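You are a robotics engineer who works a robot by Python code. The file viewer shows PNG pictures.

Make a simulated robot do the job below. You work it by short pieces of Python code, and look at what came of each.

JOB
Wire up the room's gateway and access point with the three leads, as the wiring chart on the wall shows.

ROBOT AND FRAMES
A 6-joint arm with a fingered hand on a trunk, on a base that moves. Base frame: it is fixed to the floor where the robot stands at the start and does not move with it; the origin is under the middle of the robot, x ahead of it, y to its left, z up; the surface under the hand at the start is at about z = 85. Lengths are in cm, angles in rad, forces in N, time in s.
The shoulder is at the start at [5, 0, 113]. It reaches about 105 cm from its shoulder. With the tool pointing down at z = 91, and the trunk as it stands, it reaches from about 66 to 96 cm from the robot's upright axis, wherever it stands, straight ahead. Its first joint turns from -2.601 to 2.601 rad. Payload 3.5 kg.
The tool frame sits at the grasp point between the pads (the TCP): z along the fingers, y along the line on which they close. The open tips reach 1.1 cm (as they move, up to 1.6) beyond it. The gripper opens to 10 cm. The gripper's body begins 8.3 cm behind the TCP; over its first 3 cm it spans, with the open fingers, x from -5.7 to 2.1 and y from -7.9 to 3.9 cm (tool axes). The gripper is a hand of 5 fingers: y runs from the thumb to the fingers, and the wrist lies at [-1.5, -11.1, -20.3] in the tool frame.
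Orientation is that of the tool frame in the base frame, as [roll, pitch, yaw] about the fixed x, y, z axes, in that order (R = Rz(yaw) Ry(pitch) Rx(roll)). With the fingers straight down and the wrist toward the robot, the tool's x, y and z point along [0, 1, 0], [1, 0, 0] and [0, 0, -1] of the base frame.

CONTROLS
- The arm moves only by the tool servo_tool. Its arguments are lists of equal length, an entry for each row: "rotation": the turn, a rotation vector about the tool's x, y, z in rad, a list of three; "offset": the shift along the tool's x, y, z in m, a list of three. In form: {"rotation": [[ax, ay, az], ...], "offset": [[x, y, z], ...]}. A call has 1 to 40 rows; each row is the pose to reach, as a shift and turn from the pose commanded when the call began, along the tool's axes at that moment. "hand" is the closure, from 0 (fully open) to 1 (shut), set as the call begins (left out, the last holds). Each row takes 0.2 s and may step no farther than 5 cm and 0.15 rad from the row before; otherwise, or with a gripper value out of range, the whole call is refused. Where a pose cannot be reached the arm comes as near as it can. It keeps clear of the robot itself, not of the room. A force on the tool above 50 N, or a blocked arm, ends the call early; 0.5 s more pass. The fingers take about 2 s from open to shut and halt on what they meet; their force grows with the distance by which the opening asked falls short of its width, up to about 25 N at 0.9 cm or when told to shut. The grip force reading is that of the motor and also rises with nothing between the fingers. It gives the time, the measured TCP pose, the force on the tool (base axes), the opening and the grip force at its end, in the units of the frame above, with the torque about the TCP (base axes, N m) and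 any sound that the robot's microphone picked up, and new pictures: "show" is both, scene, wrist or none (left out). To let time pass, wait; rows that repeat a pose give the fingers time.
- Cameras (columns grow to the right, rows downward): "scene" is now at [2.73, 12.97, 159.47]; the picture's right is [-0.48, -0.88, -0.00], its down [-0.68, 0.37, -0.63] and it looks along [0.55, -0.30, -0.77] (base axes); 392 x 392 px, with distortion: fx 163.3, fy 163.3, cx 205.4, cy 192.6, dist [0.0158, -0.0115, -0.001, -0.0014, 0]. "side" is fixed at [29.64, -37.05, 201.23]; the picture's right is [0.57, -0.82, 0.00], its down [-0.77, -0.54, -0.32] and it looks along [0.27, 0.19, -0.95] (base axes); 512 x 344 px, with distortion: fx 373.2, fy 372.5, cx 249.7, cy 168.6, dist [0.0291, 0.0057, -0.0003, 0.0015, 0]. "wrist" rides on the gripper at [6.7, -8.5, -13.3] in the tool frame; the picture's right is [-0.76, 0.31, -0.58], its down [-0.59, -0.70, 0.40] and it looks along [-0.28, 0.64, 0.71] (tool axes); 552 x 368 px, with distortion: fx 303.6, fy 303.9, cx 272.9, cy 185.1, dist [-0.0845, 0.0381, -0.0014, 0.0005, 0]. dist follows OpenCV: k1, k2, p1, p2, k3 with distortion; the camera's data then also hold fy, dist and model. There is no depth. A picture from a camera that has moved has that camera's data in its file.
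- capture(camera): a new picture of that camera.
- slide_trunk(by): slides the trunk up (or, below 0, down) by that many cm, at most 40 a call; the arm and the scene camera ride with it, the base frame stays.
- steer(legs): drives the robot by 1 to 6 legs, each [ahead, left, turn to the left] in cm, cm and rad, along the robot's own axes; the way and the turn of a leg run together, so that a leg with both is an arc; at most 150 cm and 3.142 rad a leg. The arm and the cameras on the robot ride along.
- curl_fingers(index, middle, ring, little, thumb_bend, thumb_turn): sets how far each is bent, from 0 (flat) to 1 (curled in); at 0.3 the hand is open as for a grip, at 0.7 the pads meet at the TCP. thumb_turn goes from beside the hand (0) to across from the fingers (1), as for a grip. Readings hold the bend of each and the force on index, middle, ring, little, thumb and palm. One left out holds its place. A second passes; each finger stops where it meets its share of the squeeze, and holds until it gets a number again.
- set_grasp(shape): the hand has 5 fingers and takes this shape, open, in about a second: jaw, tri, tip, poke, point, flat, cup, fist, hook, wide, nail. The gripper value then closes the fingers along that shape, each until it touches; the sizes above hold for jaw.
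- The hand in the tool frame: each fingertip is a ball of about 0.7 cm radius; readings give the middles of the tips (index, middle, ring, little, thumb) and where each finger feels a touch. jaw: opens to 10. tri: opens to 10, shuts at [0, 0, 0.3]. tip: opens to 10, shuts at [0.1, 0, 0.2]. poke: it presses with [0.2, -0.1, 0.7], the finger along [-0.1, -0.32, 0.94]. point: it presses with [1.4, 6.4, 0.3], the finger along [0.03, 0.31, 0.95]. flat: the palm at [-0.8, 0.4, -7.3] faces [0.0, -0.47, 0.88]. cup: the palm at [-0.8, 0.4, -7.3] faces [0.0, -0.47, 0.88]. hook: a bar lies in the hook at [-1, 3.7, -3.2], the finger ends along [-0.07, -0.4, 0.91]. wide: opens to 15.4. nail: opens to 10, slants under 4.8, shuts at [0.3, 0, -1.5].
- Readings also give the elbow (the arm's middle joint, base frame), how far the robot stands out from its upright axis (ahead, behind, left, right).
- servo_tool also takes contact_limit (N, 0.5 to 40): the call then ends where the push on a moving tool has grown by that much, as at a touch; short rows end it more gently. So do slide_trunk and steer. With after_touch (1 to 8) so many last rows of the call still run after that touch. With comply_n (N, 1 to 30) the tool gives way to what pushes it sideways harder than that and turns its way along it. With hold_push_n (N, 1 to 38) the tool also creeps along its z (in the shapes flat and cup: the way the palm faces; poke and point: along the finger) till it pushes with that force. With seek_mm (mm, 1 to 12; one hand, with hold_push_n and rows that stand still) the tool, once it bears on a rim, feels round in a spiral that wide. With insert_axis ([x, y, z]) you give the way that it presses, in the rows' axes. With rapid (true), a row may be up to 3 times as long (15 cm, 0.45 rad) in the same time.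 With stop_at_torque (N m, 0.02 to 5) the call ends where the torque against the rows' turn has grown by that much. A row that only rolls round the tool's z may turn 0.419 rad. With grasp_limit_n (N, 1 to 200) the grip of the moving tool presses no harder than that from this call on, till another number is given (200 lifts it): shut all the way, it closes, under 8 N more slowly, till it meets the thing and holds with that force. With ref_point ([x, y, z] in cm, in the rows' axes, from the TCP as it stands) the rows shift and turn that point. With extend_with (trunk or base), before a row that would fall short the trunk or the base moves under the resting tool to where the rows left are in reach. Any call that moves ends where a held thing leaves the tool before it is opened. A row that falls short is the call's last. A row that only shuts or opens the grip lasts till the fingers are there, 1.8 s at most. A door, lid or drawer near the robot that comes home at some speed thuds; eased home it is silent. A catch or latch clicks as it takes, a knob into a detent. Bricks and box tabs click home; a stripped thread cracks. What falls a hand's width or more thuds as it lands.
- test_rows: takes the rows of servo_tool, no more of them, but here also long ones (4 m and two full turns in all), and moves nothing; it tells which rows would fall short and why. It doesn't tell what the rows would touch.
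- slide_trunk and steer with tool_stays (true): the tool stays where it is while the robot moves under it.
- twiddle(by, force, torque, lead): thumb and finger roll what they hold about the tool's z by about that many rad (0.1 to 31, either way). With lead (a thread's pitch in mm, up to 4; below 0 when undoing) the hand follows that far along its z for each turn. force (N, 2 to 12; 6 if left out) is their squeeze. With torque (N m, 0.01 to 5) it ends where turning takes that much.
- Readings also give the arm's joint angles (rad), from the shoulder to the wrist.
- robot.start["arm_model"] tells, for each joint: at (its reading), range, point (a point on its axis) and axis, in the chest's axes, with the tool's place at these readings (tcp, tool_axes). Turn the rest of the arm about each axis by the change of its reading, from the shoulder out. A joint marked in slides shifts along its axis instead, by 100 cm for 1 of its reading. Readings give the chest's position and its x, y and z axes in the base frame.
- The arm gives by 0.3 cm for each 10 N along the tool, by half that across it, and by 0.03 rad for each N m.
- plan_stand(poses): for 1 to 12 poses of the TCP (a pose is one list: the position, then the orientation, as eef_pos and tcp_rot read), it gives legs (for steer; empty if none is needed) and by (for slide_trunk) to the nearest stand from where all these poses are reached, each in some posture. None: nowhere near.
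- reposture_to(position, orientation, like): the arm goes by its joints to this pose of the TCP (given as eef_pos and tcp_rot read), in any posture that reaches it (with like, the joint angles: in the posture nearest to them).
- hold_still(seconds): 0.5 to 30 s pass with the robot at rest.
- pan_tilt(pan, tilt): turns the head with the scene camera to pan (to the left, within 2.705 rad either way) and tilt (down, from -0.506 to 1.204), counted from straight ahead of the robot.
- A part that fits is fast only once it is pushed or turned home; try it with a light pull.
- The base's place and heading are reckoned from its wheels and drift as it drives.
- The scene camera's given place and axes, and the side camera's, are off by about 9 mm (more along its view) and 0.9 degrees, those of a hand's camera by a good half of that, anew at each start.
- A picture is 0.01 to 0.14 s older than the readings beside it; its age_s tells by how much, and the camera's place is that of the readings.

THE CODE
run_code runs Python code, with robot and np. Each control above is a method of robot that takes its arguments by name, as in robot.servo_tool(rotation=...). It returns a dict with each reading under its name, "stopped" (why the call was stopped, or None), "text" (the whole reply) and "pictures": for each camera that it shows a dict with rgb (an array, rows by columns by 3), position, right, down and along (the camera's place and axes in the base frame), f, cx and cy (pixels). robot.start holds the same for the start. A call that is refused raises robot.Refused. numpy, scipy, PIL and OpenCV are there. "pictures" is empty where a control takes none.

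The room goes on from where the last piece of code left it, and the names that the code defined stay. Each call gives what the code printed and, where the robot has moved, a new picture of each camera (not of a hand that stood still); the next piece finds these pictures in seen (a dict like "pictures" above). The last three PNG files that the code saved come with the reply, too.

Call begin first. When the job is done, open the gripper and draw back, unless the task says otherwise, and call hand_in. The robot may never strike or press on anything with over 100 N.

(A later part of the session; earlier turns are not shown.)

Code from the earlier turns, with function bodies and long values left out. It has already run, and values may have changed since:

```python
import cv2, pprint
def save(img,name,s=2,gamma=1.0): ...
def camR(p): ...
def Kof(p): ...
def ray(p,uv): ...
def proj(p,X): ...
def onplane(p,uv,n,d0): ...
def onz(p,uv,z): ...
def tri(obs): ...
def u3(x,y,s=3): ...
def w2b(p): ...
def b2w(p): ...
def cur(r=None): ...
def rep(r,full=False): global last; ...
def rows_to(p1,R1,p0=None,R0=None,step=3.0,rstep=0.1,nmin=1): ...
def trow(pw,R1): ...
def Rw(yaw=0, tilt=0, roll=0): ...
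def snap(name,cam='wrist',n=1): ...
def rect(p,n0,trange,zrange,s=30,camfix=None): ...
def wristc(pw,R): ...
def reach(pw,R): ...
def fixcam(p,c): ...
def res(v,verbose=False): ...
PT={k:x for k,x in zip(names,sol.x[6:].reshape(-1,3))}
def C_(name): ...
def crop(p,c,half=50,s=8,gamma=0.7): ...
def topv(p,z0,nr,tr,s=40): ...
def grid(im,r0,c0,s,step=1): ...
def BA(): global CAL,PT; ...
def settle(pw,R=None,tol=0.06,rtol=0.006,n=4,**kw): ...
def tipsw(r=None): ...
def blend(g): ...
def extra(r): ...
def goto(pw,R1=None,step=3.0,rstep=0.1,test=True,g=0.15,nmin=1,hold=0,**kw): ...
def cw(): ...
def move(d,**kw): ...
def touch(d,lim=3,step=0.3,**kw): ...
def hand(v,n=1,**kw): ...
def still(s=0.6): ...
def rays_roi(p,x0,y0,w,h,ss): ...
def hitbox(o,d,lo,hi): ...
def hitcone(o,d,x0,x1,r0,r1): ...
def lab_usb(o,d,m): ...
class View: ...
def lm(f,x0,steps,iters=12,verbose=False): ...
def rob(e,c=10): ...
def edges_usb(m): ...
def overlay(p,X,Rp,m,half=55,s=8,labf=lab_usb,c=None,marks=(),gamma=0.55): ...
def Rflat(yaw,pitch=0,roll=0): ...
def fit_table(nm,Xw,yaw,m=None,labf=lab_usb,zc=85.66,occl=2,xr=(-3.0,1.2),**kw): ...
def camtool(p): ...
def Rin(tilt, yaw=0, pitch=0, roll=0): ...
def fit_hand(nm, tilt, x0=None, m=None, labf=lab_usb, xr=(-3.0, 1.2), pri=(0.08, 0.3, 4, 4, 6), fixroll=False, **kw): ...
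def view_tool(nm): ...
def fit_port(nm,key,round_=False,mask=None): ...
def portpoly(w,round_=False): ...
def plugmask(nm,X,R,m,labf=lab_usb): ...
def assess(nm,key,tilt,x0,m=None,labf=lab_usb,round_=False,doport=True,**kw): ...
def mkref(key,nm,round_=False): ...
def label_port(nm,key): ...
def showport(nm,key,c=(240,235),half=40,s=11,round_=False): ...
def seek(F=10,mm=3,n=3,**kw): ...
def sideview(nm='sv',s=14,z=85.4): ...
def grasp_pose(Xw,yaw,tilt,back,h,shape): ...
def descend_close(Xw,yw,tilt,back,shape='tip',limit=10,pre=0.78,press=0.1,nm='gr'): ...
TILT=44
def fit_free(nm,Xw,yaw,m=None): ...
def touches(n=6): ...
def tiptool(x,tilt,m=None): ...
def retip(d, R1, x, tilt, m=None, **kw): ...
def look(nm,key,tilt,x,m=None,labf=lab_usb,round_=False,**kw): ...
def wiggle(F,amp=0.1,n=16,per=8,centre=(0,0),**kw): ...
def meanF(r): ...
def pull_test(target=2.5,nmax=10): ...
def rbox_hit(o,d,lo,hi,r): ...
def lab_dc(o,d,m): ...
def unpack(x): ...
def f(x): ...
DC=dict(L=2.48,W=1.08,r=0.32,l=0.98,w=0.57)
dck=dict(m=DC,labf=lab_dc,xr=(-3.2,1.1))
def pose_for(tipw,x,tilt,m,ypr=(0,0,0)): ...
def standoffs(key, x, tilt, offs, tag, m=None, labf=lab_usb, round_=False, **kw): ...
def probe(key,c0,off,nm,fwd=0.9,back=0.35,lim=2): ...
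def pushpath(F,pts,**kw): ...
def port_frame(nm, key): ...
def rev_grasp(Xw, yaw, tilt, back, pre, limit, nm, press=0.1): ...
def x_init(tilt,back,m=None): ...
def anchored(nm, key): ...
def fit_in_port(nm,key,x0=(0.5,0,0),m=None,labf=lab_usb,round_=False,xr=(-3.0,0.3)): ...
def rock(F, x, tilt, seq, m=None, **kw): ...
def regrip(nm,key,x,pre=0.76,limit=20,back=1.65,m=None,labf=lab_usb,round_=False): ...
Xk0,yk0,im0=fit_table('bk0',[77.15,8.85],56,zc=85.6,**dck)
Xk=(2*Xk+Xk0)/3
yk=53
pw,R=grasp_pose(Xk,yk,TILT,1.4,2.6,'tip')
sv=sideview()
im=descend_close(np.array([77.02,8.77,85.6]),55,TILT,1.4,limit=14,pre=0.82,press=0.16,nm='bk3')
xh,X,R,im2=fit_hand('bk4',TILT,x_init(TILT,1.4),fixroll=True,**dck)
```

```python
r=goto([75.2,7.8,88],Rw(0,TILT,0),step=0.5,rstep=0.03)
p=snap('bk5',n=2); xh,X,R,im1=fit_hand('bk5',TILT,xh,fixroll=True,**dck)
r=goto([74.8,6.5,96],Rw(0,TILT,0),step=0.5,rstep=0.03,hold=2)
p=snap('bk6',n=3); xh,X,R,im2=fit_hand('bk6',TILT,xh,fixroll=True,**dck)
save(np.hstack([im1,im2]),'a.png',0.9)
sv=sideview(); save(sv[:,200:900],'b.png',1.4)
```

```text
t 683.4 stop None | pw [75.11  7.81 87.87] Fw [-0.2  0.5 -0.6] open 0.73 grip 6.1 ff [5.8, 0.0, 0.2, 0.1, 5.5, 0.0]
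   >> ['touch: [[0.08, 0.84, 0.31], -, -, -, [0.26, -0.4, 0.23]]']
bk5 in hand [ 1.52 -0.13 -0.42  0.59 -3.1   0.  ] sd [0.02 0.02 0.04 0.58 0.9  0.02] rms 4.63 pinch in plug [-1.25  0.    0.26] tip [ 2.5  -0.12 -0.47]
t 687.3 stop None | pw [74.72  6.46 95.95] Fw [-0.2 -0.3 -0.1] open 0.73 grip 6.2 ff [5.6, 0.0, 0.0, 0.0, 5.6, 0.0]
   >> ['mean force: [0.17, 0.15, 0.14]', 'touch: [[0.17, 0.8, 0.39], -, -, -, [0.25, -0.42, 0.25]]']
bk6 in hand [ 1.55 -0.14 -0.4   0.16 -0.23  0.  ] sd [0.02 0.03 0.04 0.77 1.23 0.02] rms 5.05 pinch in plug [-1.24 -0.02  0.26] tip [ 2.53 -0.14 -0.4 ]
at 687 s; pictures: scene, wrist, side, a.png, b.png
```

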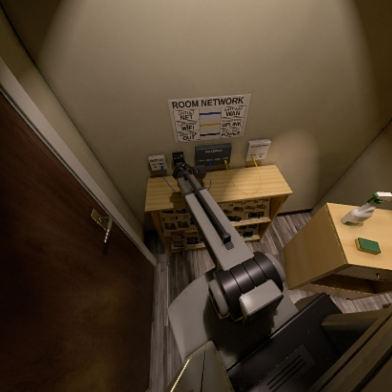

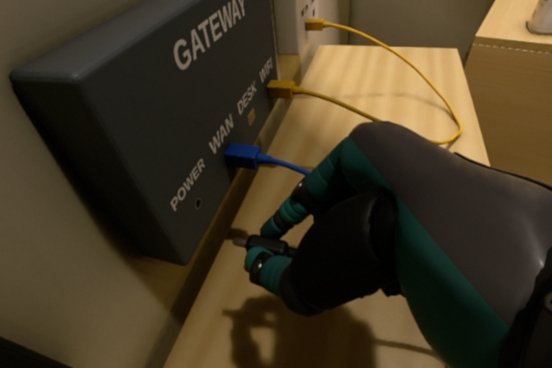

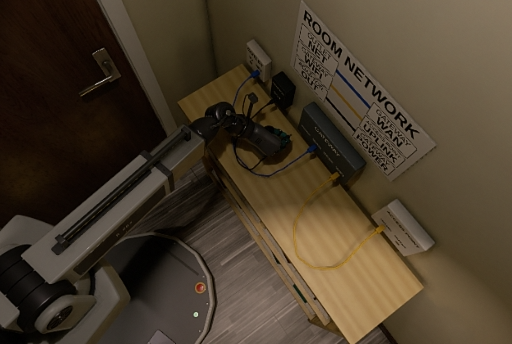

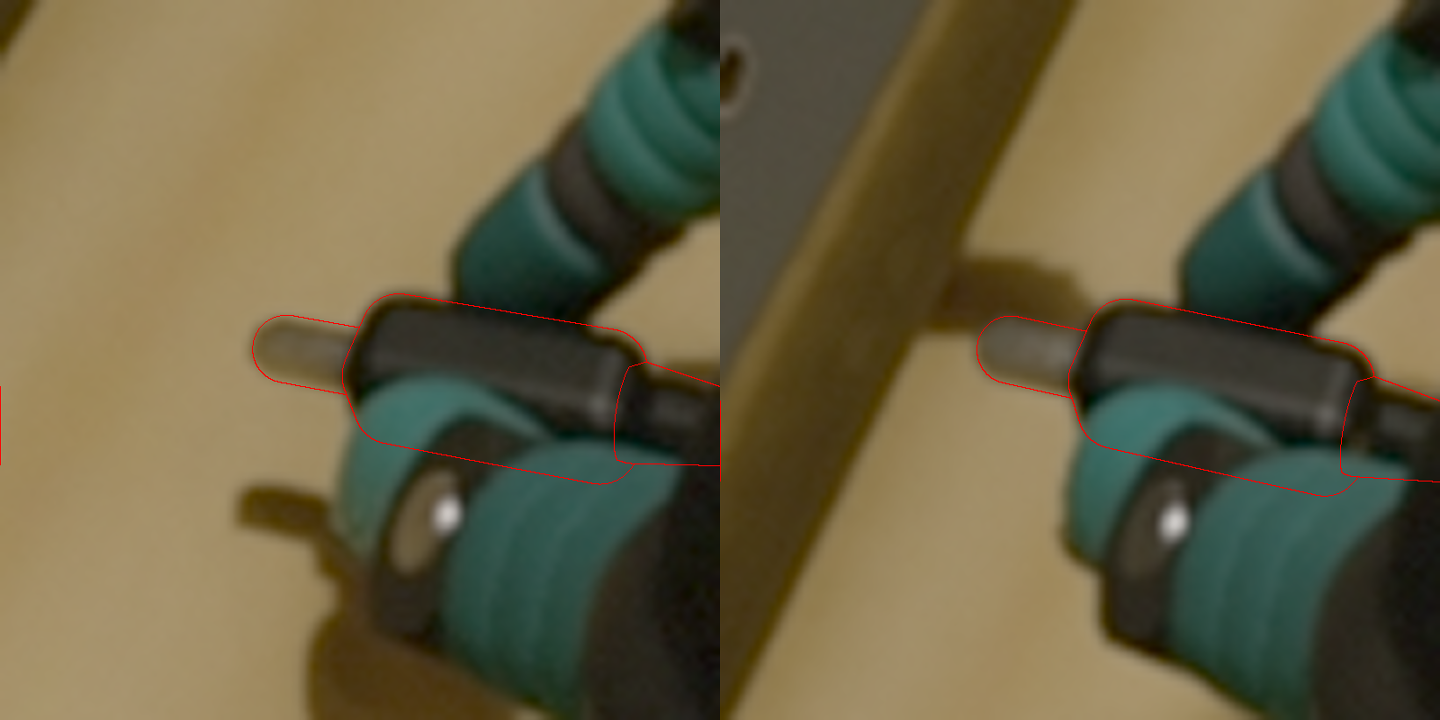

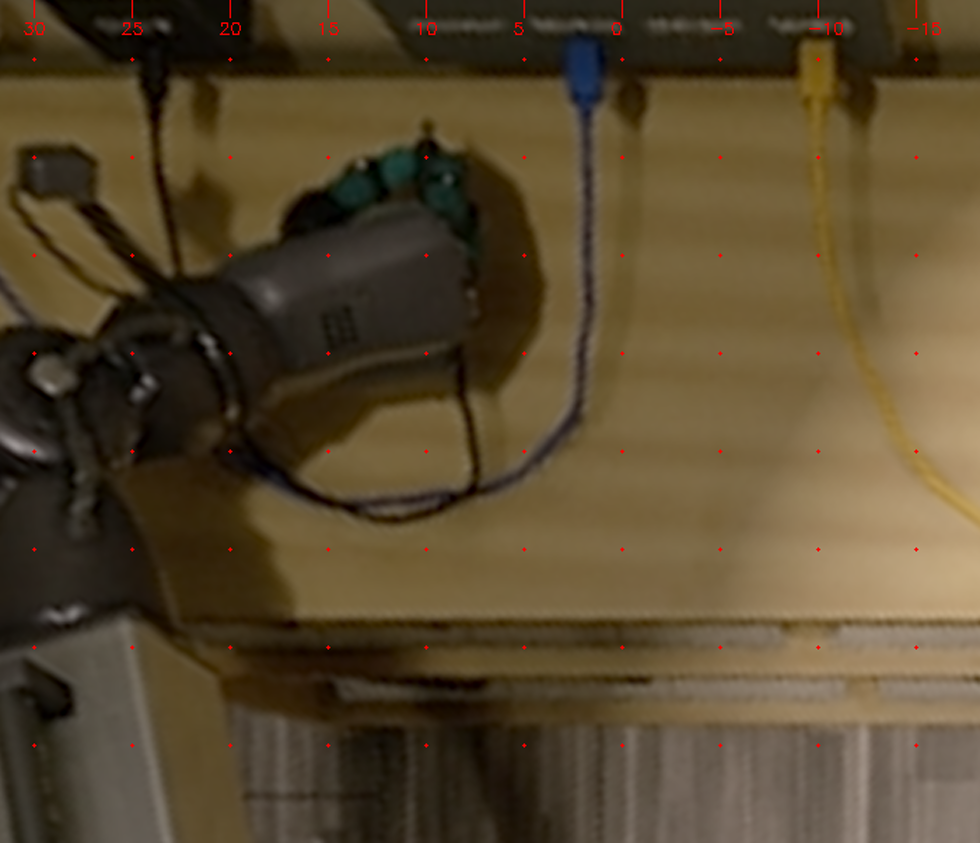

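```python
w=b2w(PT['POWER']); pw,R=pose_for(w-[2.6,0,0],xh,TILT,DC); goto(pw,R,step=0.5,rstep=0.03)
xh,err,im=standoffs('POWER',xh,TILT,[1.6,1.1,0.6],'poS',round_=True,fixroll=True,**dck)
for i in range(3):
    w,c=label_port('poS%d'%i,'POWER'); print('label',(w-b2w(PT['POWER'])).round(2),round(c,2))
save(im,'a.png',1)
```

```text
t 688.6 stop None | pw [75.49  4.47 96.2 ] Fw [-0.3 -0.6  0. ] open 0.8 grip 6.7 ff [5.9, 0.1, 0.0, 0.1, 5.8, 0.0]
   >> ['touch: [[0.07, 0.82, 0.31], -, -, -, [0.22, -0.44, 0.18]]']
t 690.0 stop None | pw [76.64  4.54 96.22] Fw [ 0.4 -0.6 -0.1] open 0.8 grip 5.9 ff [6.0, 0.0, 0.0, 0.1, 5.8, 0.0]
   >> ['mean force: [-0.13, -0.05, -0.18]', 'touch: [[0.11, 0.77, 0.34], -, -, -, [0.14, -0.43, 0.24]]']
poS0 in hand [ 1.53 -0.17 -0.38 -0.8   0.66  0.  ] sd [0.02 0.03 0.04 0.86 1.29 0.02] rms 4.79 pinch in plug [-1.19 -0.02  0.31] tip [ 2.51 -0.18 -0.37]
port seen-known [ 0.   -0.03  0.07] across -0.06 along -0.05 | tip [79.07  4.38 95.87] target-tip [ 1.62 -0.03  0.02] ypr [-1.   0.8  0.2]
t 691.5 stop None | pw [77.07  4.48 96.29] Fw [-0.6  0.5  0.1] open 0.81 grip 6.7 ff [5.9, 0.1, 0.0, 0.0, 5.9, 0.1]
   >> ['mean force: [-0.08, -0.14, -0.08]', 'touch: [[0.11, 0.77, 0.36], -, -, -, [0.23, -0.46, 0.23]]']
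poS1 in hand [ 1.53 -0.17 -0.38 -0.8   0.66  0.  ] sd [0.02 0.03 0.05 1.   1.53 0.02] rms 4.76 pinch in plug [-1.19 -0.02  0.31] tip [ 2.51 -0.18 -0.37]
port seen-known [0.   0.09 0.25] across -0.05 along -0.26 | tip [79.61  4.36 95.81] target-tip [ 1.08 -0.01  0.07] ypr [-1.   0.8  0.3]
t 693.2 stop None | pw [77.56  4.58 96.14] Fw [ 0.3  0.7 -0.6] open 0.81 grip 6.2 ff [5.9, 0.0, 0.1, 0.0, 5.8, 0.1]
   >> ['mean force: [0.23, -0.1, 0.02]', 'touch: [[0.08, 0.72, 0.27], -, -, -, [0.25, -0.4, 0.18]]']
poS2 in hand [ 1.54 -0.11 -0.28  1.96  5.38  0.  ] sd [0.02 0.03 0.05 1.31 1.94 0.02] rms 4.69 pinch in plug [-1.19 -0.03  0.3 ] tip [ 2.52 -0.07 -0.18]
port seen-known [ 0.   -0.01  0.17] across -0.09 along -0.14 | tip [80.08  4.53 96.05] target-tip [ 0.62 -0.22 -0.15] ypr [1.7 5.5 0.3]
errs [[0.02, -0.03, 0.02], [-0.02, -0.01, 0.07], [0.02, -0.22, -0.15]] mean [ 0.01 -0.09 -0.02]
label [0.   0.03 0.08] 0.89
label [0.   0.12 0.22] 0.87
label [0.   0.03 0.17] 0.88
at 694 s; pictures: scene, wrist, side, a.png
```

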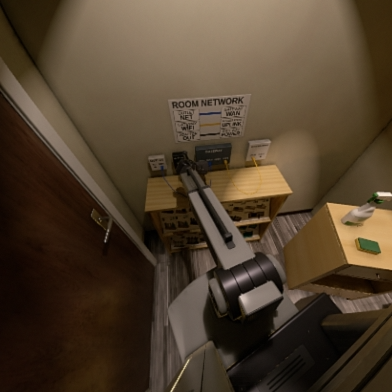

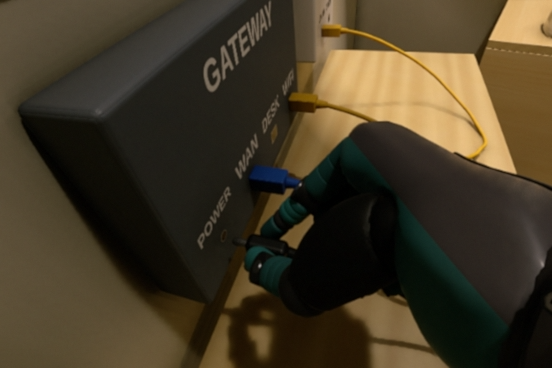

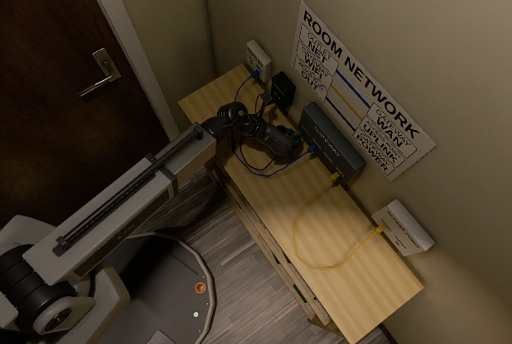

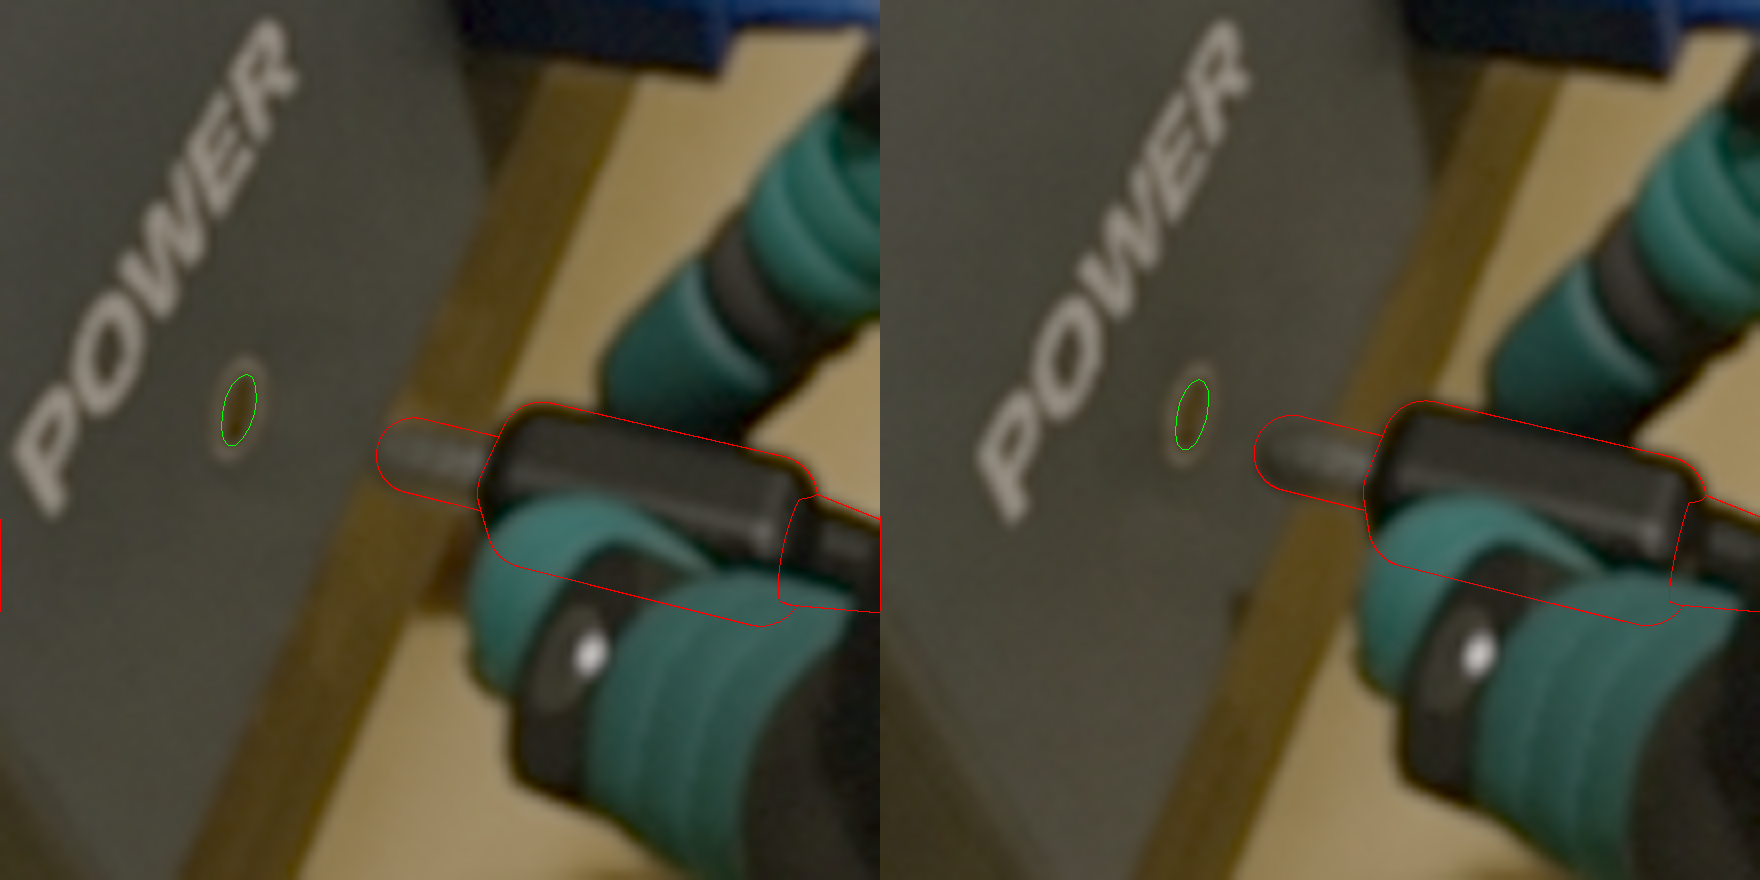

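```python
move([0,-0.11,-0.05],g=0,hold=2); c0=cw().copy()
r=touch([1.2,0,0],2.5,0.06,g=0); r=still(0.5)
p=snap('po1',n=3); xh1,d,e,im=look('po1','POWER',TILT,xh,round_=True,fixroll=True,**dck); print(cw()-c0)
uv=proj(C_('po1'),PT['POWER'])[0]
save(np.hstack([im,crop(p,uv+[15,3],45,9,0.55)[0]]),'a.png',1.1)
```

```text
t 694.2 stop None | pw [77.54  4.32 96.2 ] Fw [-0.1  0.3  0.2] open 0.8 grip 5.9 ff [5.5, 0.0, 0.1, 0.0, 5.5, 0.0]
   >> ['mean force: [0.59, 0.11, 0.08]', 'touch: [[0.1, 0.73, 0.31], -, -, -, [0.22, -0.4, 0.26]]']
t 698.9 stop stopped in row 19: the force on the tool changed by as much as was asked; the commanded pose now lies on the row's line, as far along as the tool got | pw [78.42  4.35 96.14] Fw [-0.7 -0.4 -0.3] open 1.13 grip 12.2 ff [10.1, 0.1, 0.0, 0.0, 10.0, 0.0]
   >> ['touch: [[0.25, 0.88, 0.31], -, -, -, [0.25, -0.43, 0.28]]']
t 699.4 stop None | pw [78.44  4.37 96.14] Fw [-1.6  0.2 -0.4] open 1.76 grip 6.2 ff [4.9, 0.0, 0.0, 0.1, 5.2, 0.0]
   >> ['mean force: [-1.1, 0.73, -0.43]', 'touch: [[0.04, 0.79, 0.15], -, -, -, [0.22, -0.42, 0.14]]']
po1 in hand [ 1.45 -0.13 -0.21 -0.04  1.31  0.  ] sd [0.02 0.04 0.05 1.32 1.75 0.02] rms 4.55 pinch in plug [-1.16 -0.01  0.18] tip [ 2.43 -0.13 -0.19]
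label port [0.   0.12 0.05] cc 0.84 | port-tip [-0.24  0.15 -0.  ] port - tip ray on face [ 0.   -0.14 -0.5 ] ypr [-0.1  1.5  0.2]
[ 0.841 -0.082 -0.055]
at 699 s; pictures: scene, wrist, side, a.png
```

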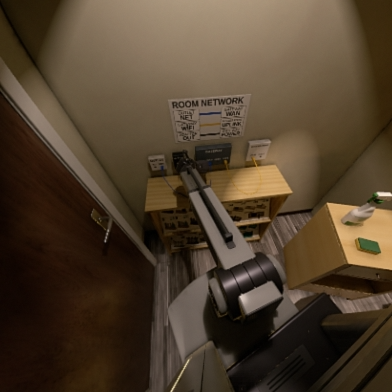

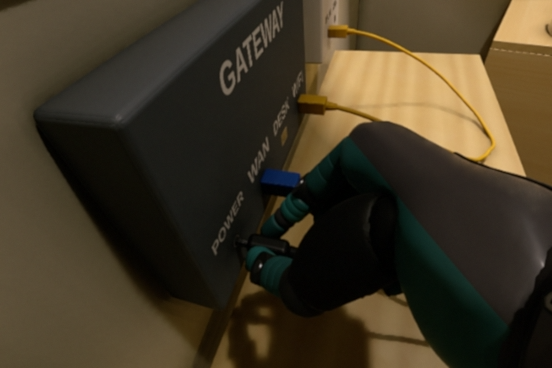

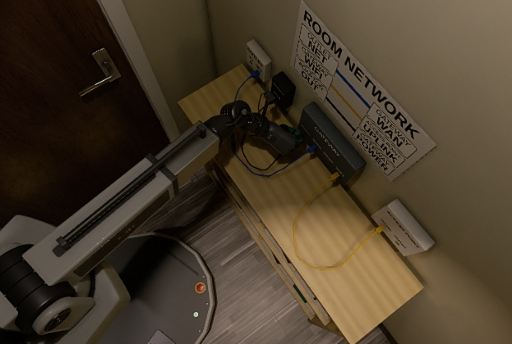

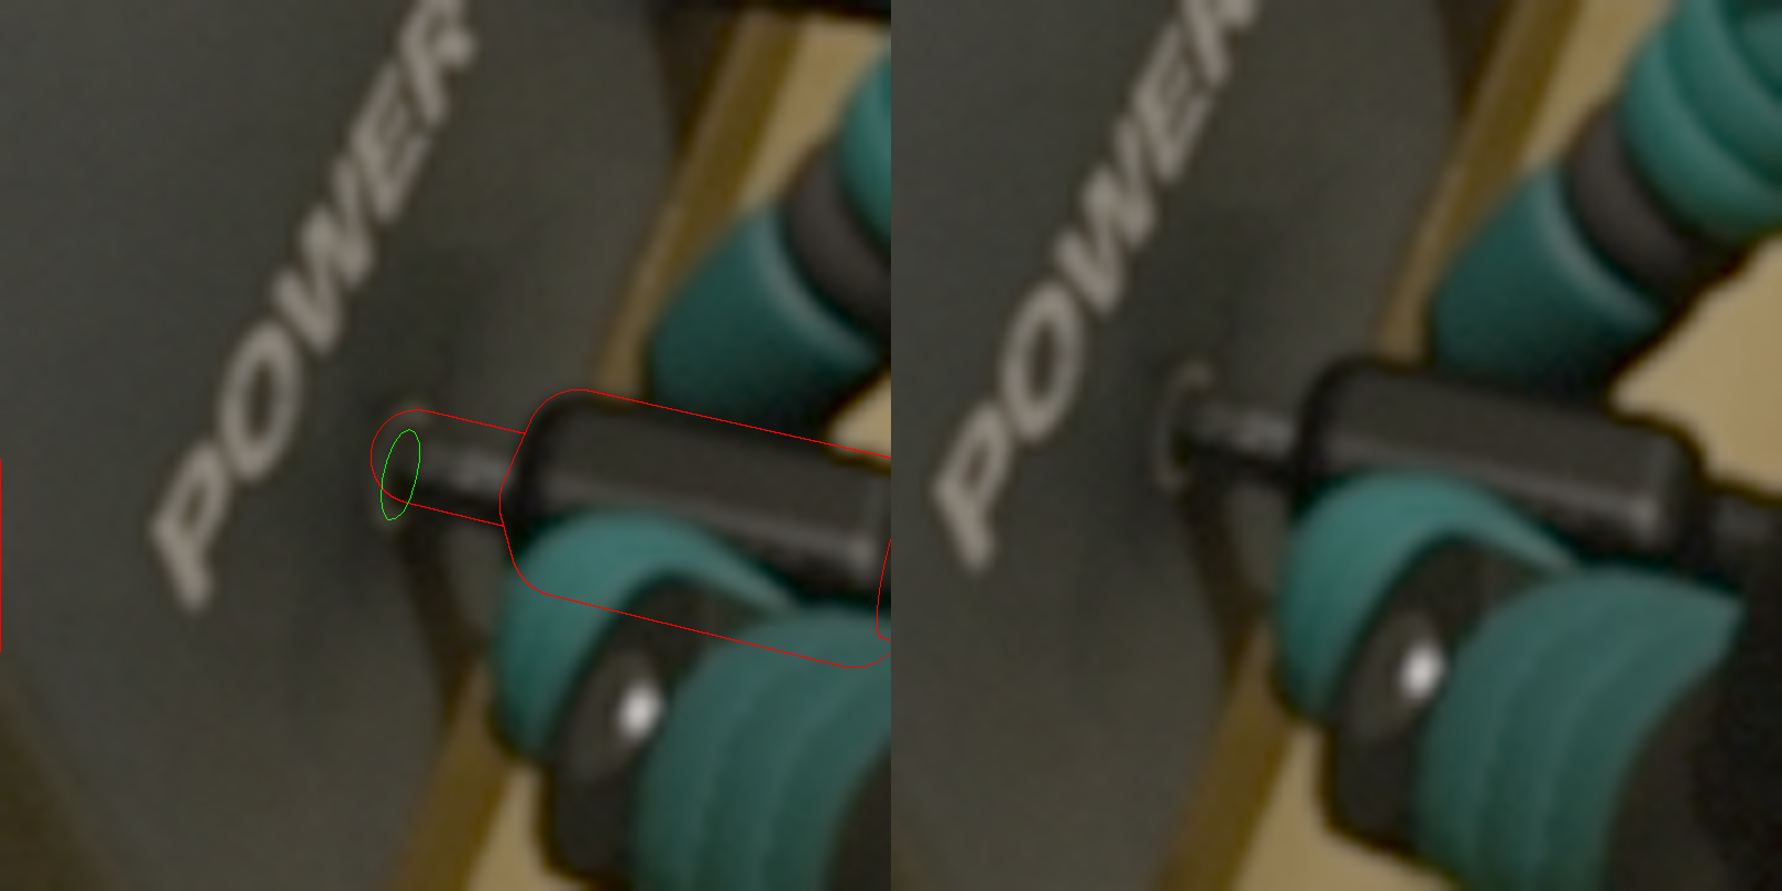

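```python
r=wiggle(4,0.05,n=12,per=6,centre=(0.03,-0.03))
p=snap('po2',n=3); x,im=fit_in_port('po2','POWER',(0.7,0,0),DC,lab_dc,True)
uv=proj(C_('po2'),PT['POWER'])[0]
save(np.hstack([im,crop(p,uv+[15,3],45,9,0.55)[0]]),'a.png',1.1)
```

```text
t 702.4 stop None | pw [78.46  4.49 96.1 ] Fw [-3.3 -0.9  0.7] open 0.67 grip 13.4 ff [13.9, 0.0, 0.0, 0.0, 13.7, 0.0]
   >> ['mean force: [-3.46, 1.28, -0.69]', 'touch: [[0.03, 0.63, 0.2], -, -, -, [0.27, -0.53, 0.24]]']
po2 gap,yaw,pitch [ 0.74 -2.35  0.08 -0.01  0.01] cc 0.86 tips in plug frame [[-1.22, -1.17, 0.09], [-1.16, 1.0, 0.36]]
at 702 s; pictures: scene, wrist, side, a.png
```

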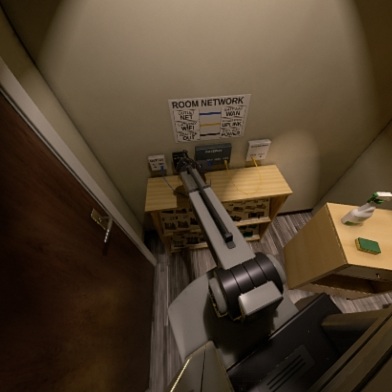

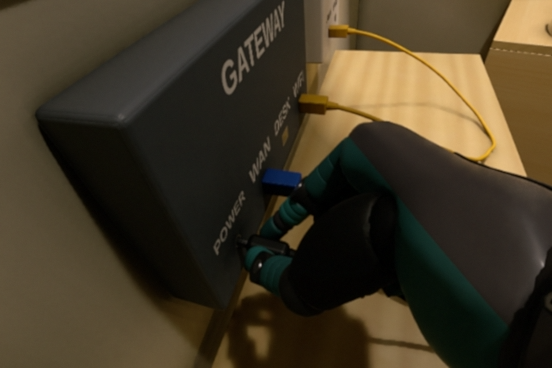

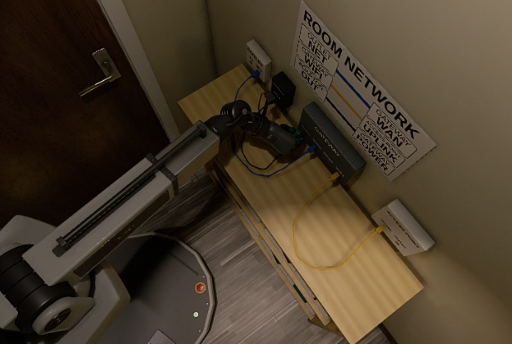

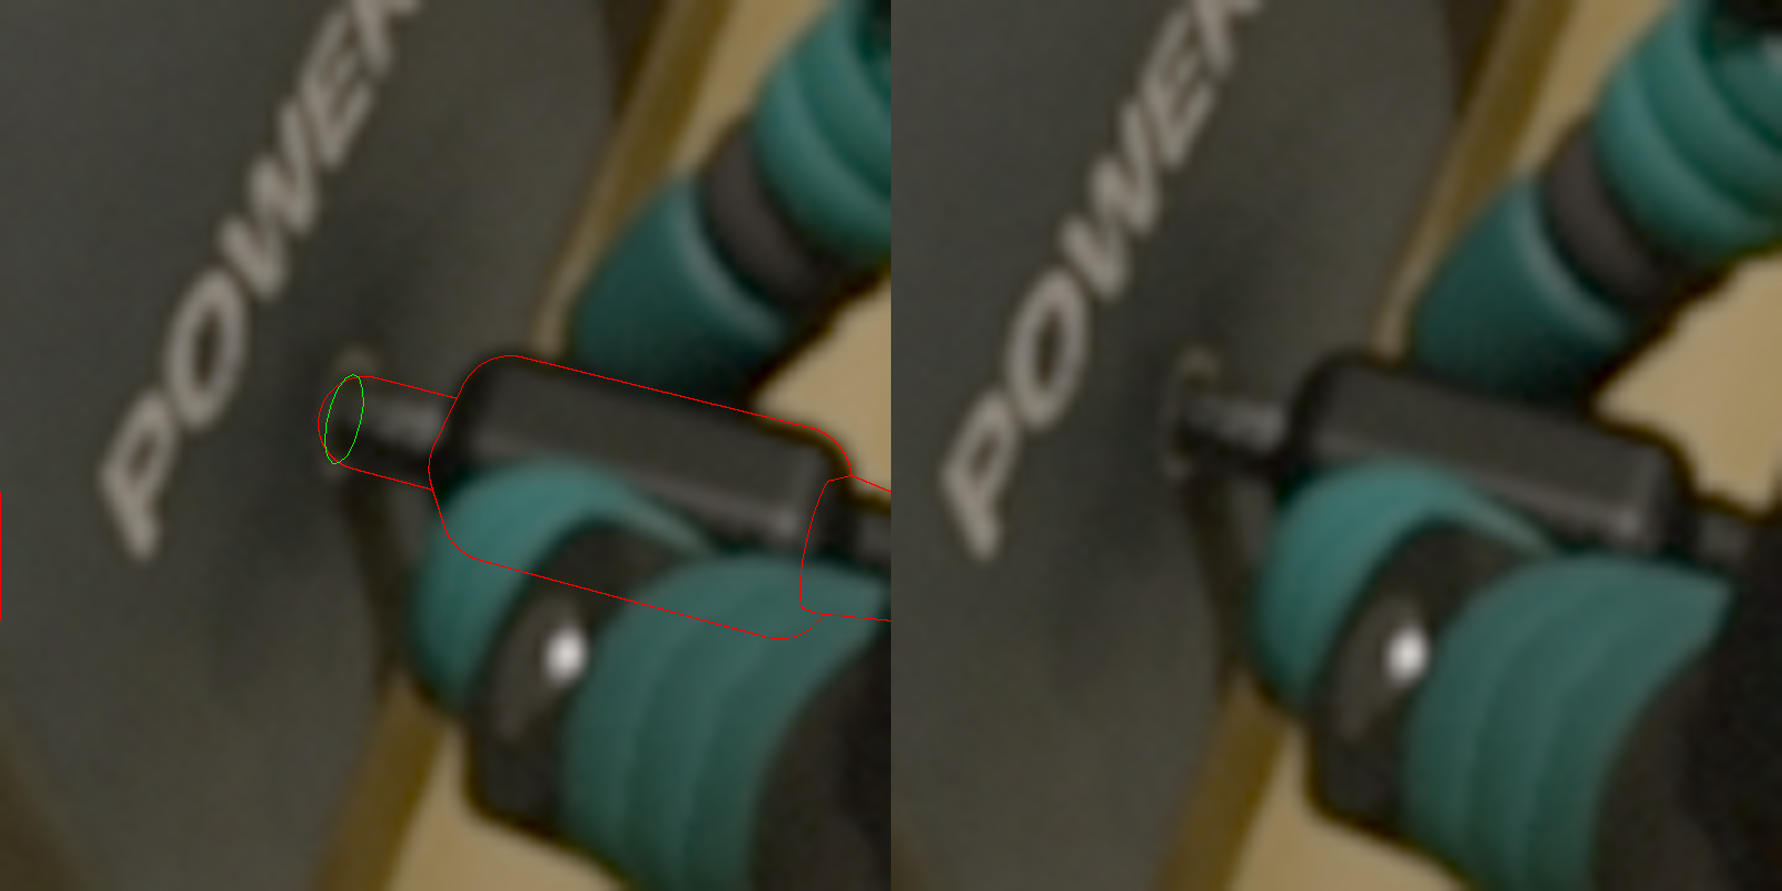

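```python
r=wiggle(6.5,0.05,n=12,per=6,centre=(-0.03,0.08))
p=snap('po3',n=3); x,im=fit_in_port('po3','POWER',(0.6,0,0),DC,lab_dc,True)
uv=proj(C_('po3'),PT['POWER'])[0]
save(np.hstack([im,crop(p,uv+[15,3],45,9,0.55)[0]]),'a.png',1.0)
```

```text
t 705.5 stop None | pw [78.75  4.43 96.32] Fw [-5.9  0.8 -1.3] open 1.55 grip 14.2 ff [11.9, 0.1, 0.1, 0.1, 13.3, 0.0]
   >> ['mean force: [-4.84, 2.91, -0.08]', 'touch: [[0.09, 0.8, 0.17], -, -, -, [0.15, -0.49, 0.17]]']
po3 gap,yaw,pitch [ 0.58  2.1  -0.29 -0.01  0.  ] cc 0.84 tips in plug frame [[-1.07, -0.96, 0.15], [-1.09, 0.97, 0.34]]
at 706 s; pictures: scene, wrist, side, a.png
```

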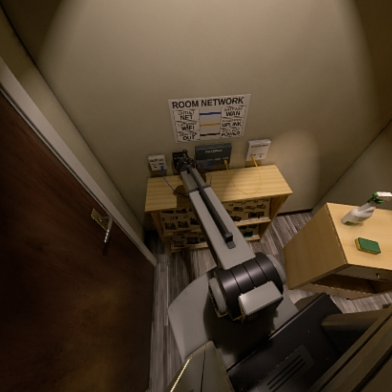

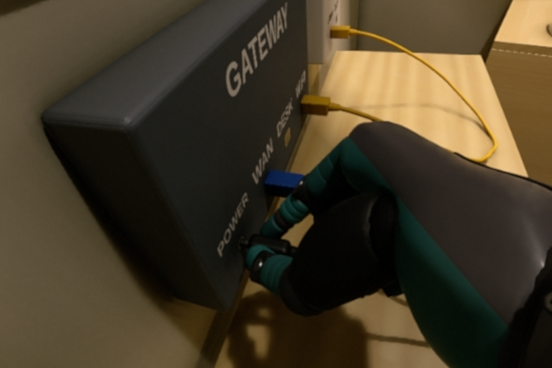

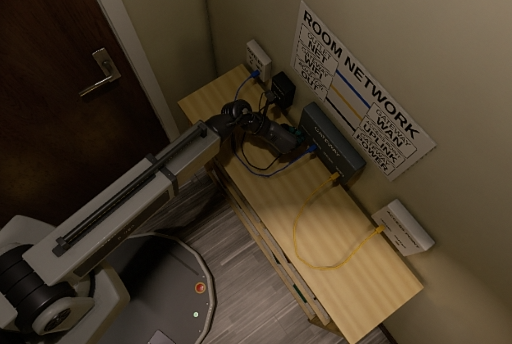

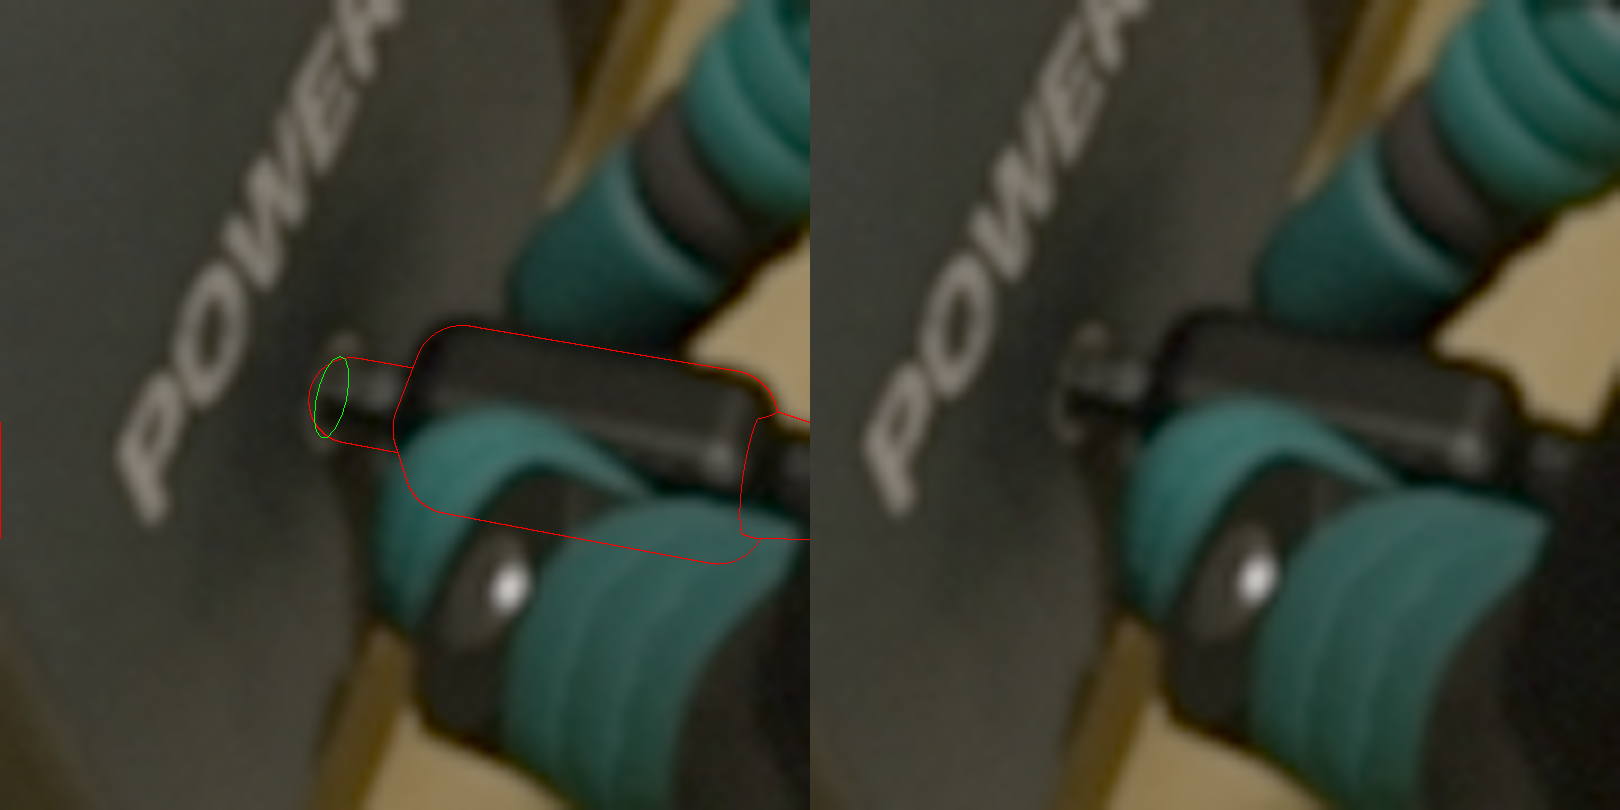

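```python
r=wiggle(10,0.05,n=12,per=6,centre=(0.05,-0.02),hand=1.0,grasp_limit_n=19)
p=snap('po4',n=3); x,im=fit_in_port('po4','POWER',(0.4,0,0),DC,lab_dc,True)
uv=proj(C_('po4'),PT['POWER'])[0]
save(np.hstack([im,crop(p,uv+[15,3],45,9,0.55)[0]]),'a.png',1.0)
```

```text
t 708.6 stop None | pw [78.99  4.47 96.3 ] Fw [-10.6  -0.5   1.2] open 0.81 grip 18.4 ff [17.6, 0.0, 0.0, 0.0, 17.9, 0.1]
   >> ['mean force: [-8.89, 3.3, 0.41]', 'touch: [[0.03, 0.81, 0.2], -, -, -, [0.15, -0.35, 0.18]]']
po4 gap,yaw,pitch [ 0.44  0.28 -2.41 -0.    0.  ] cc 0.82 tips in plug frame [[-0.92, -0.99, 0.09], [-1.01, 0.94, 0.28]]
at 709 s; pictures: scene, wrist, side, a.png
```

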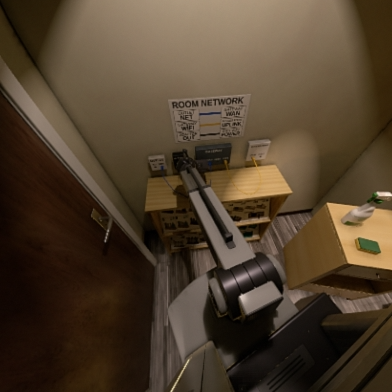

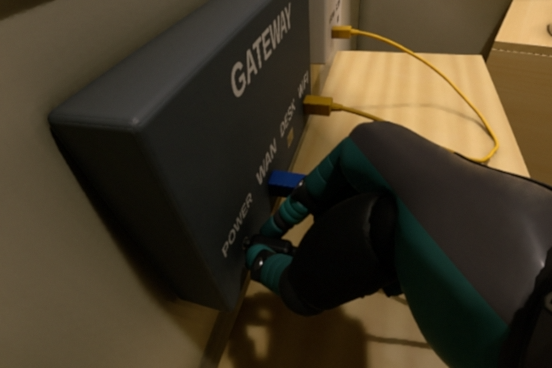

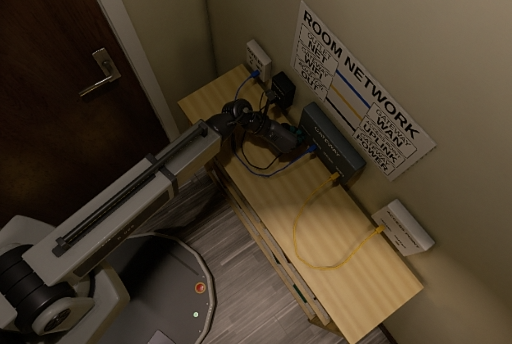

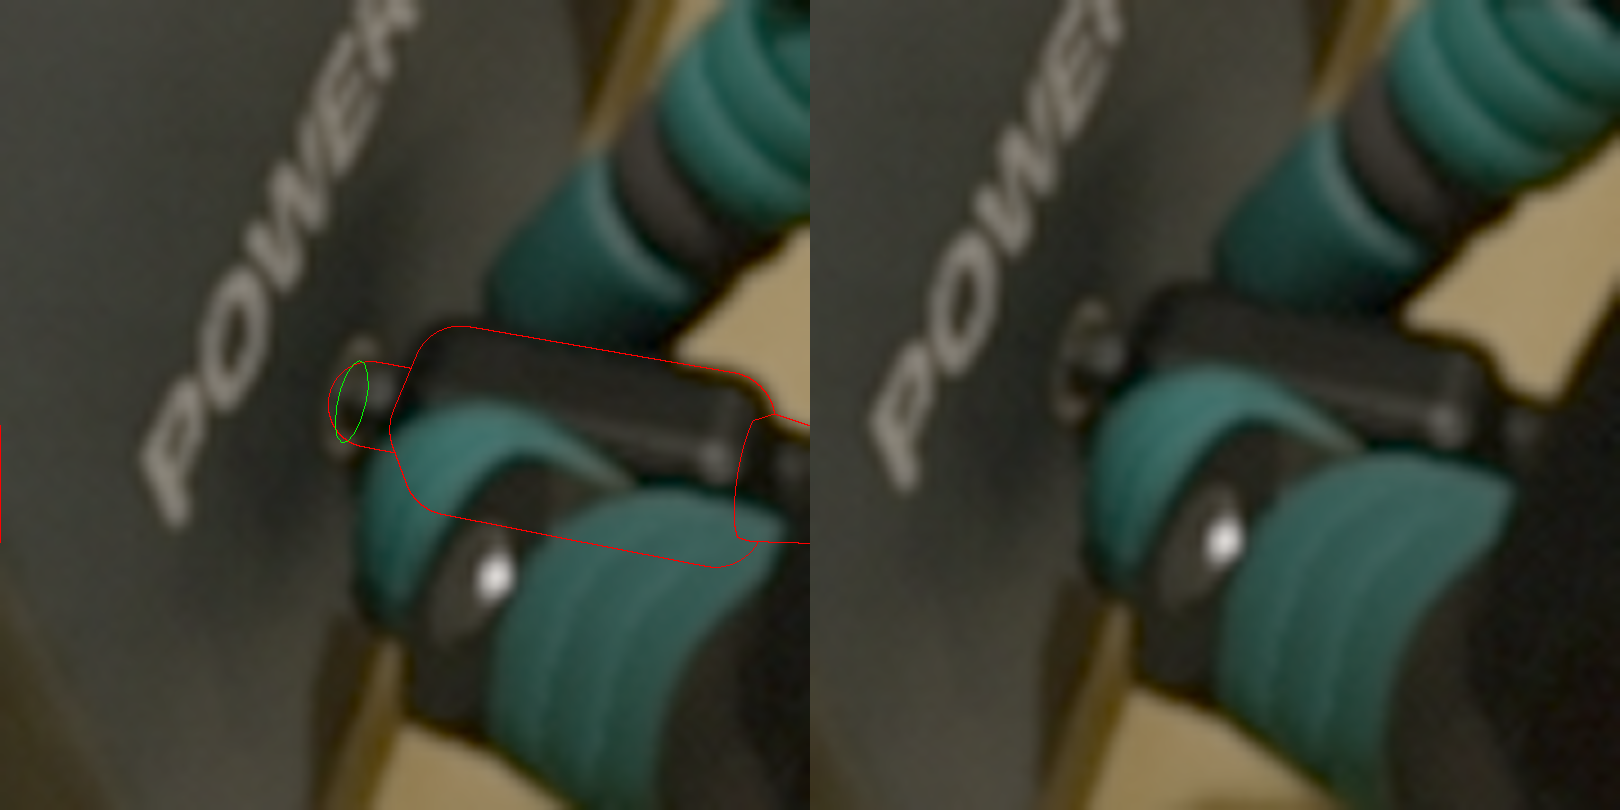

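```python
r=wiggle(14,0.05,n=12,per=6,centre=(0.0,-0.03))
r=still(0.5)
p=snap('po5',n=3); x,im=fit_in_port('po5','POWER',(0.2,0,0),DC,lab_dc,True)
uv=proj(C_('po5'),PT['POWER'])[0]
save(np.hstack([im,crop(p,uv+[15,3],45,9,0.55)[0]]),'a.png',1.0)
```

```text
t 711.6 stop None | pw [79.36  4.59 96.39] Fw [-14.6   2.1   4.1] open 0.84 grip 18.6 ff [17.3, 0.0, 0.0, 0.0, 22.5, 0.0]
   >> ['mean force: [-12.58, 4.9, 2.5]', 'touch: [[0.21, 0.78, 0.21], -, -, -, [0.25, -0.46, 0.3]]', 'heard: snap']
t 712.1 stop None | pw [79.36  4.59 96.39] Fw [-15.    2.2   3.2] open 0.84 grip 18.6 ff [17.3, 0.0, 0.1, 0.0, 22.0, 0.0]
   >> ['mean force: [-12.92, 6.89, 2.59]', 'touch: [[0.11, 0.78, 0.19], -, -, -, [0.2, -0.48, 0.33]]']
po5 gap,yaw,pitch [ 0.06  0.45 -3.08 -0.    0.  ] cc 0.81 tips in plug frame [[-0.96, -0.9, 0.24], [-1.0, 1.01, 0.42]]
at 712 s; pictures: scene, wrist, side, a.png
```

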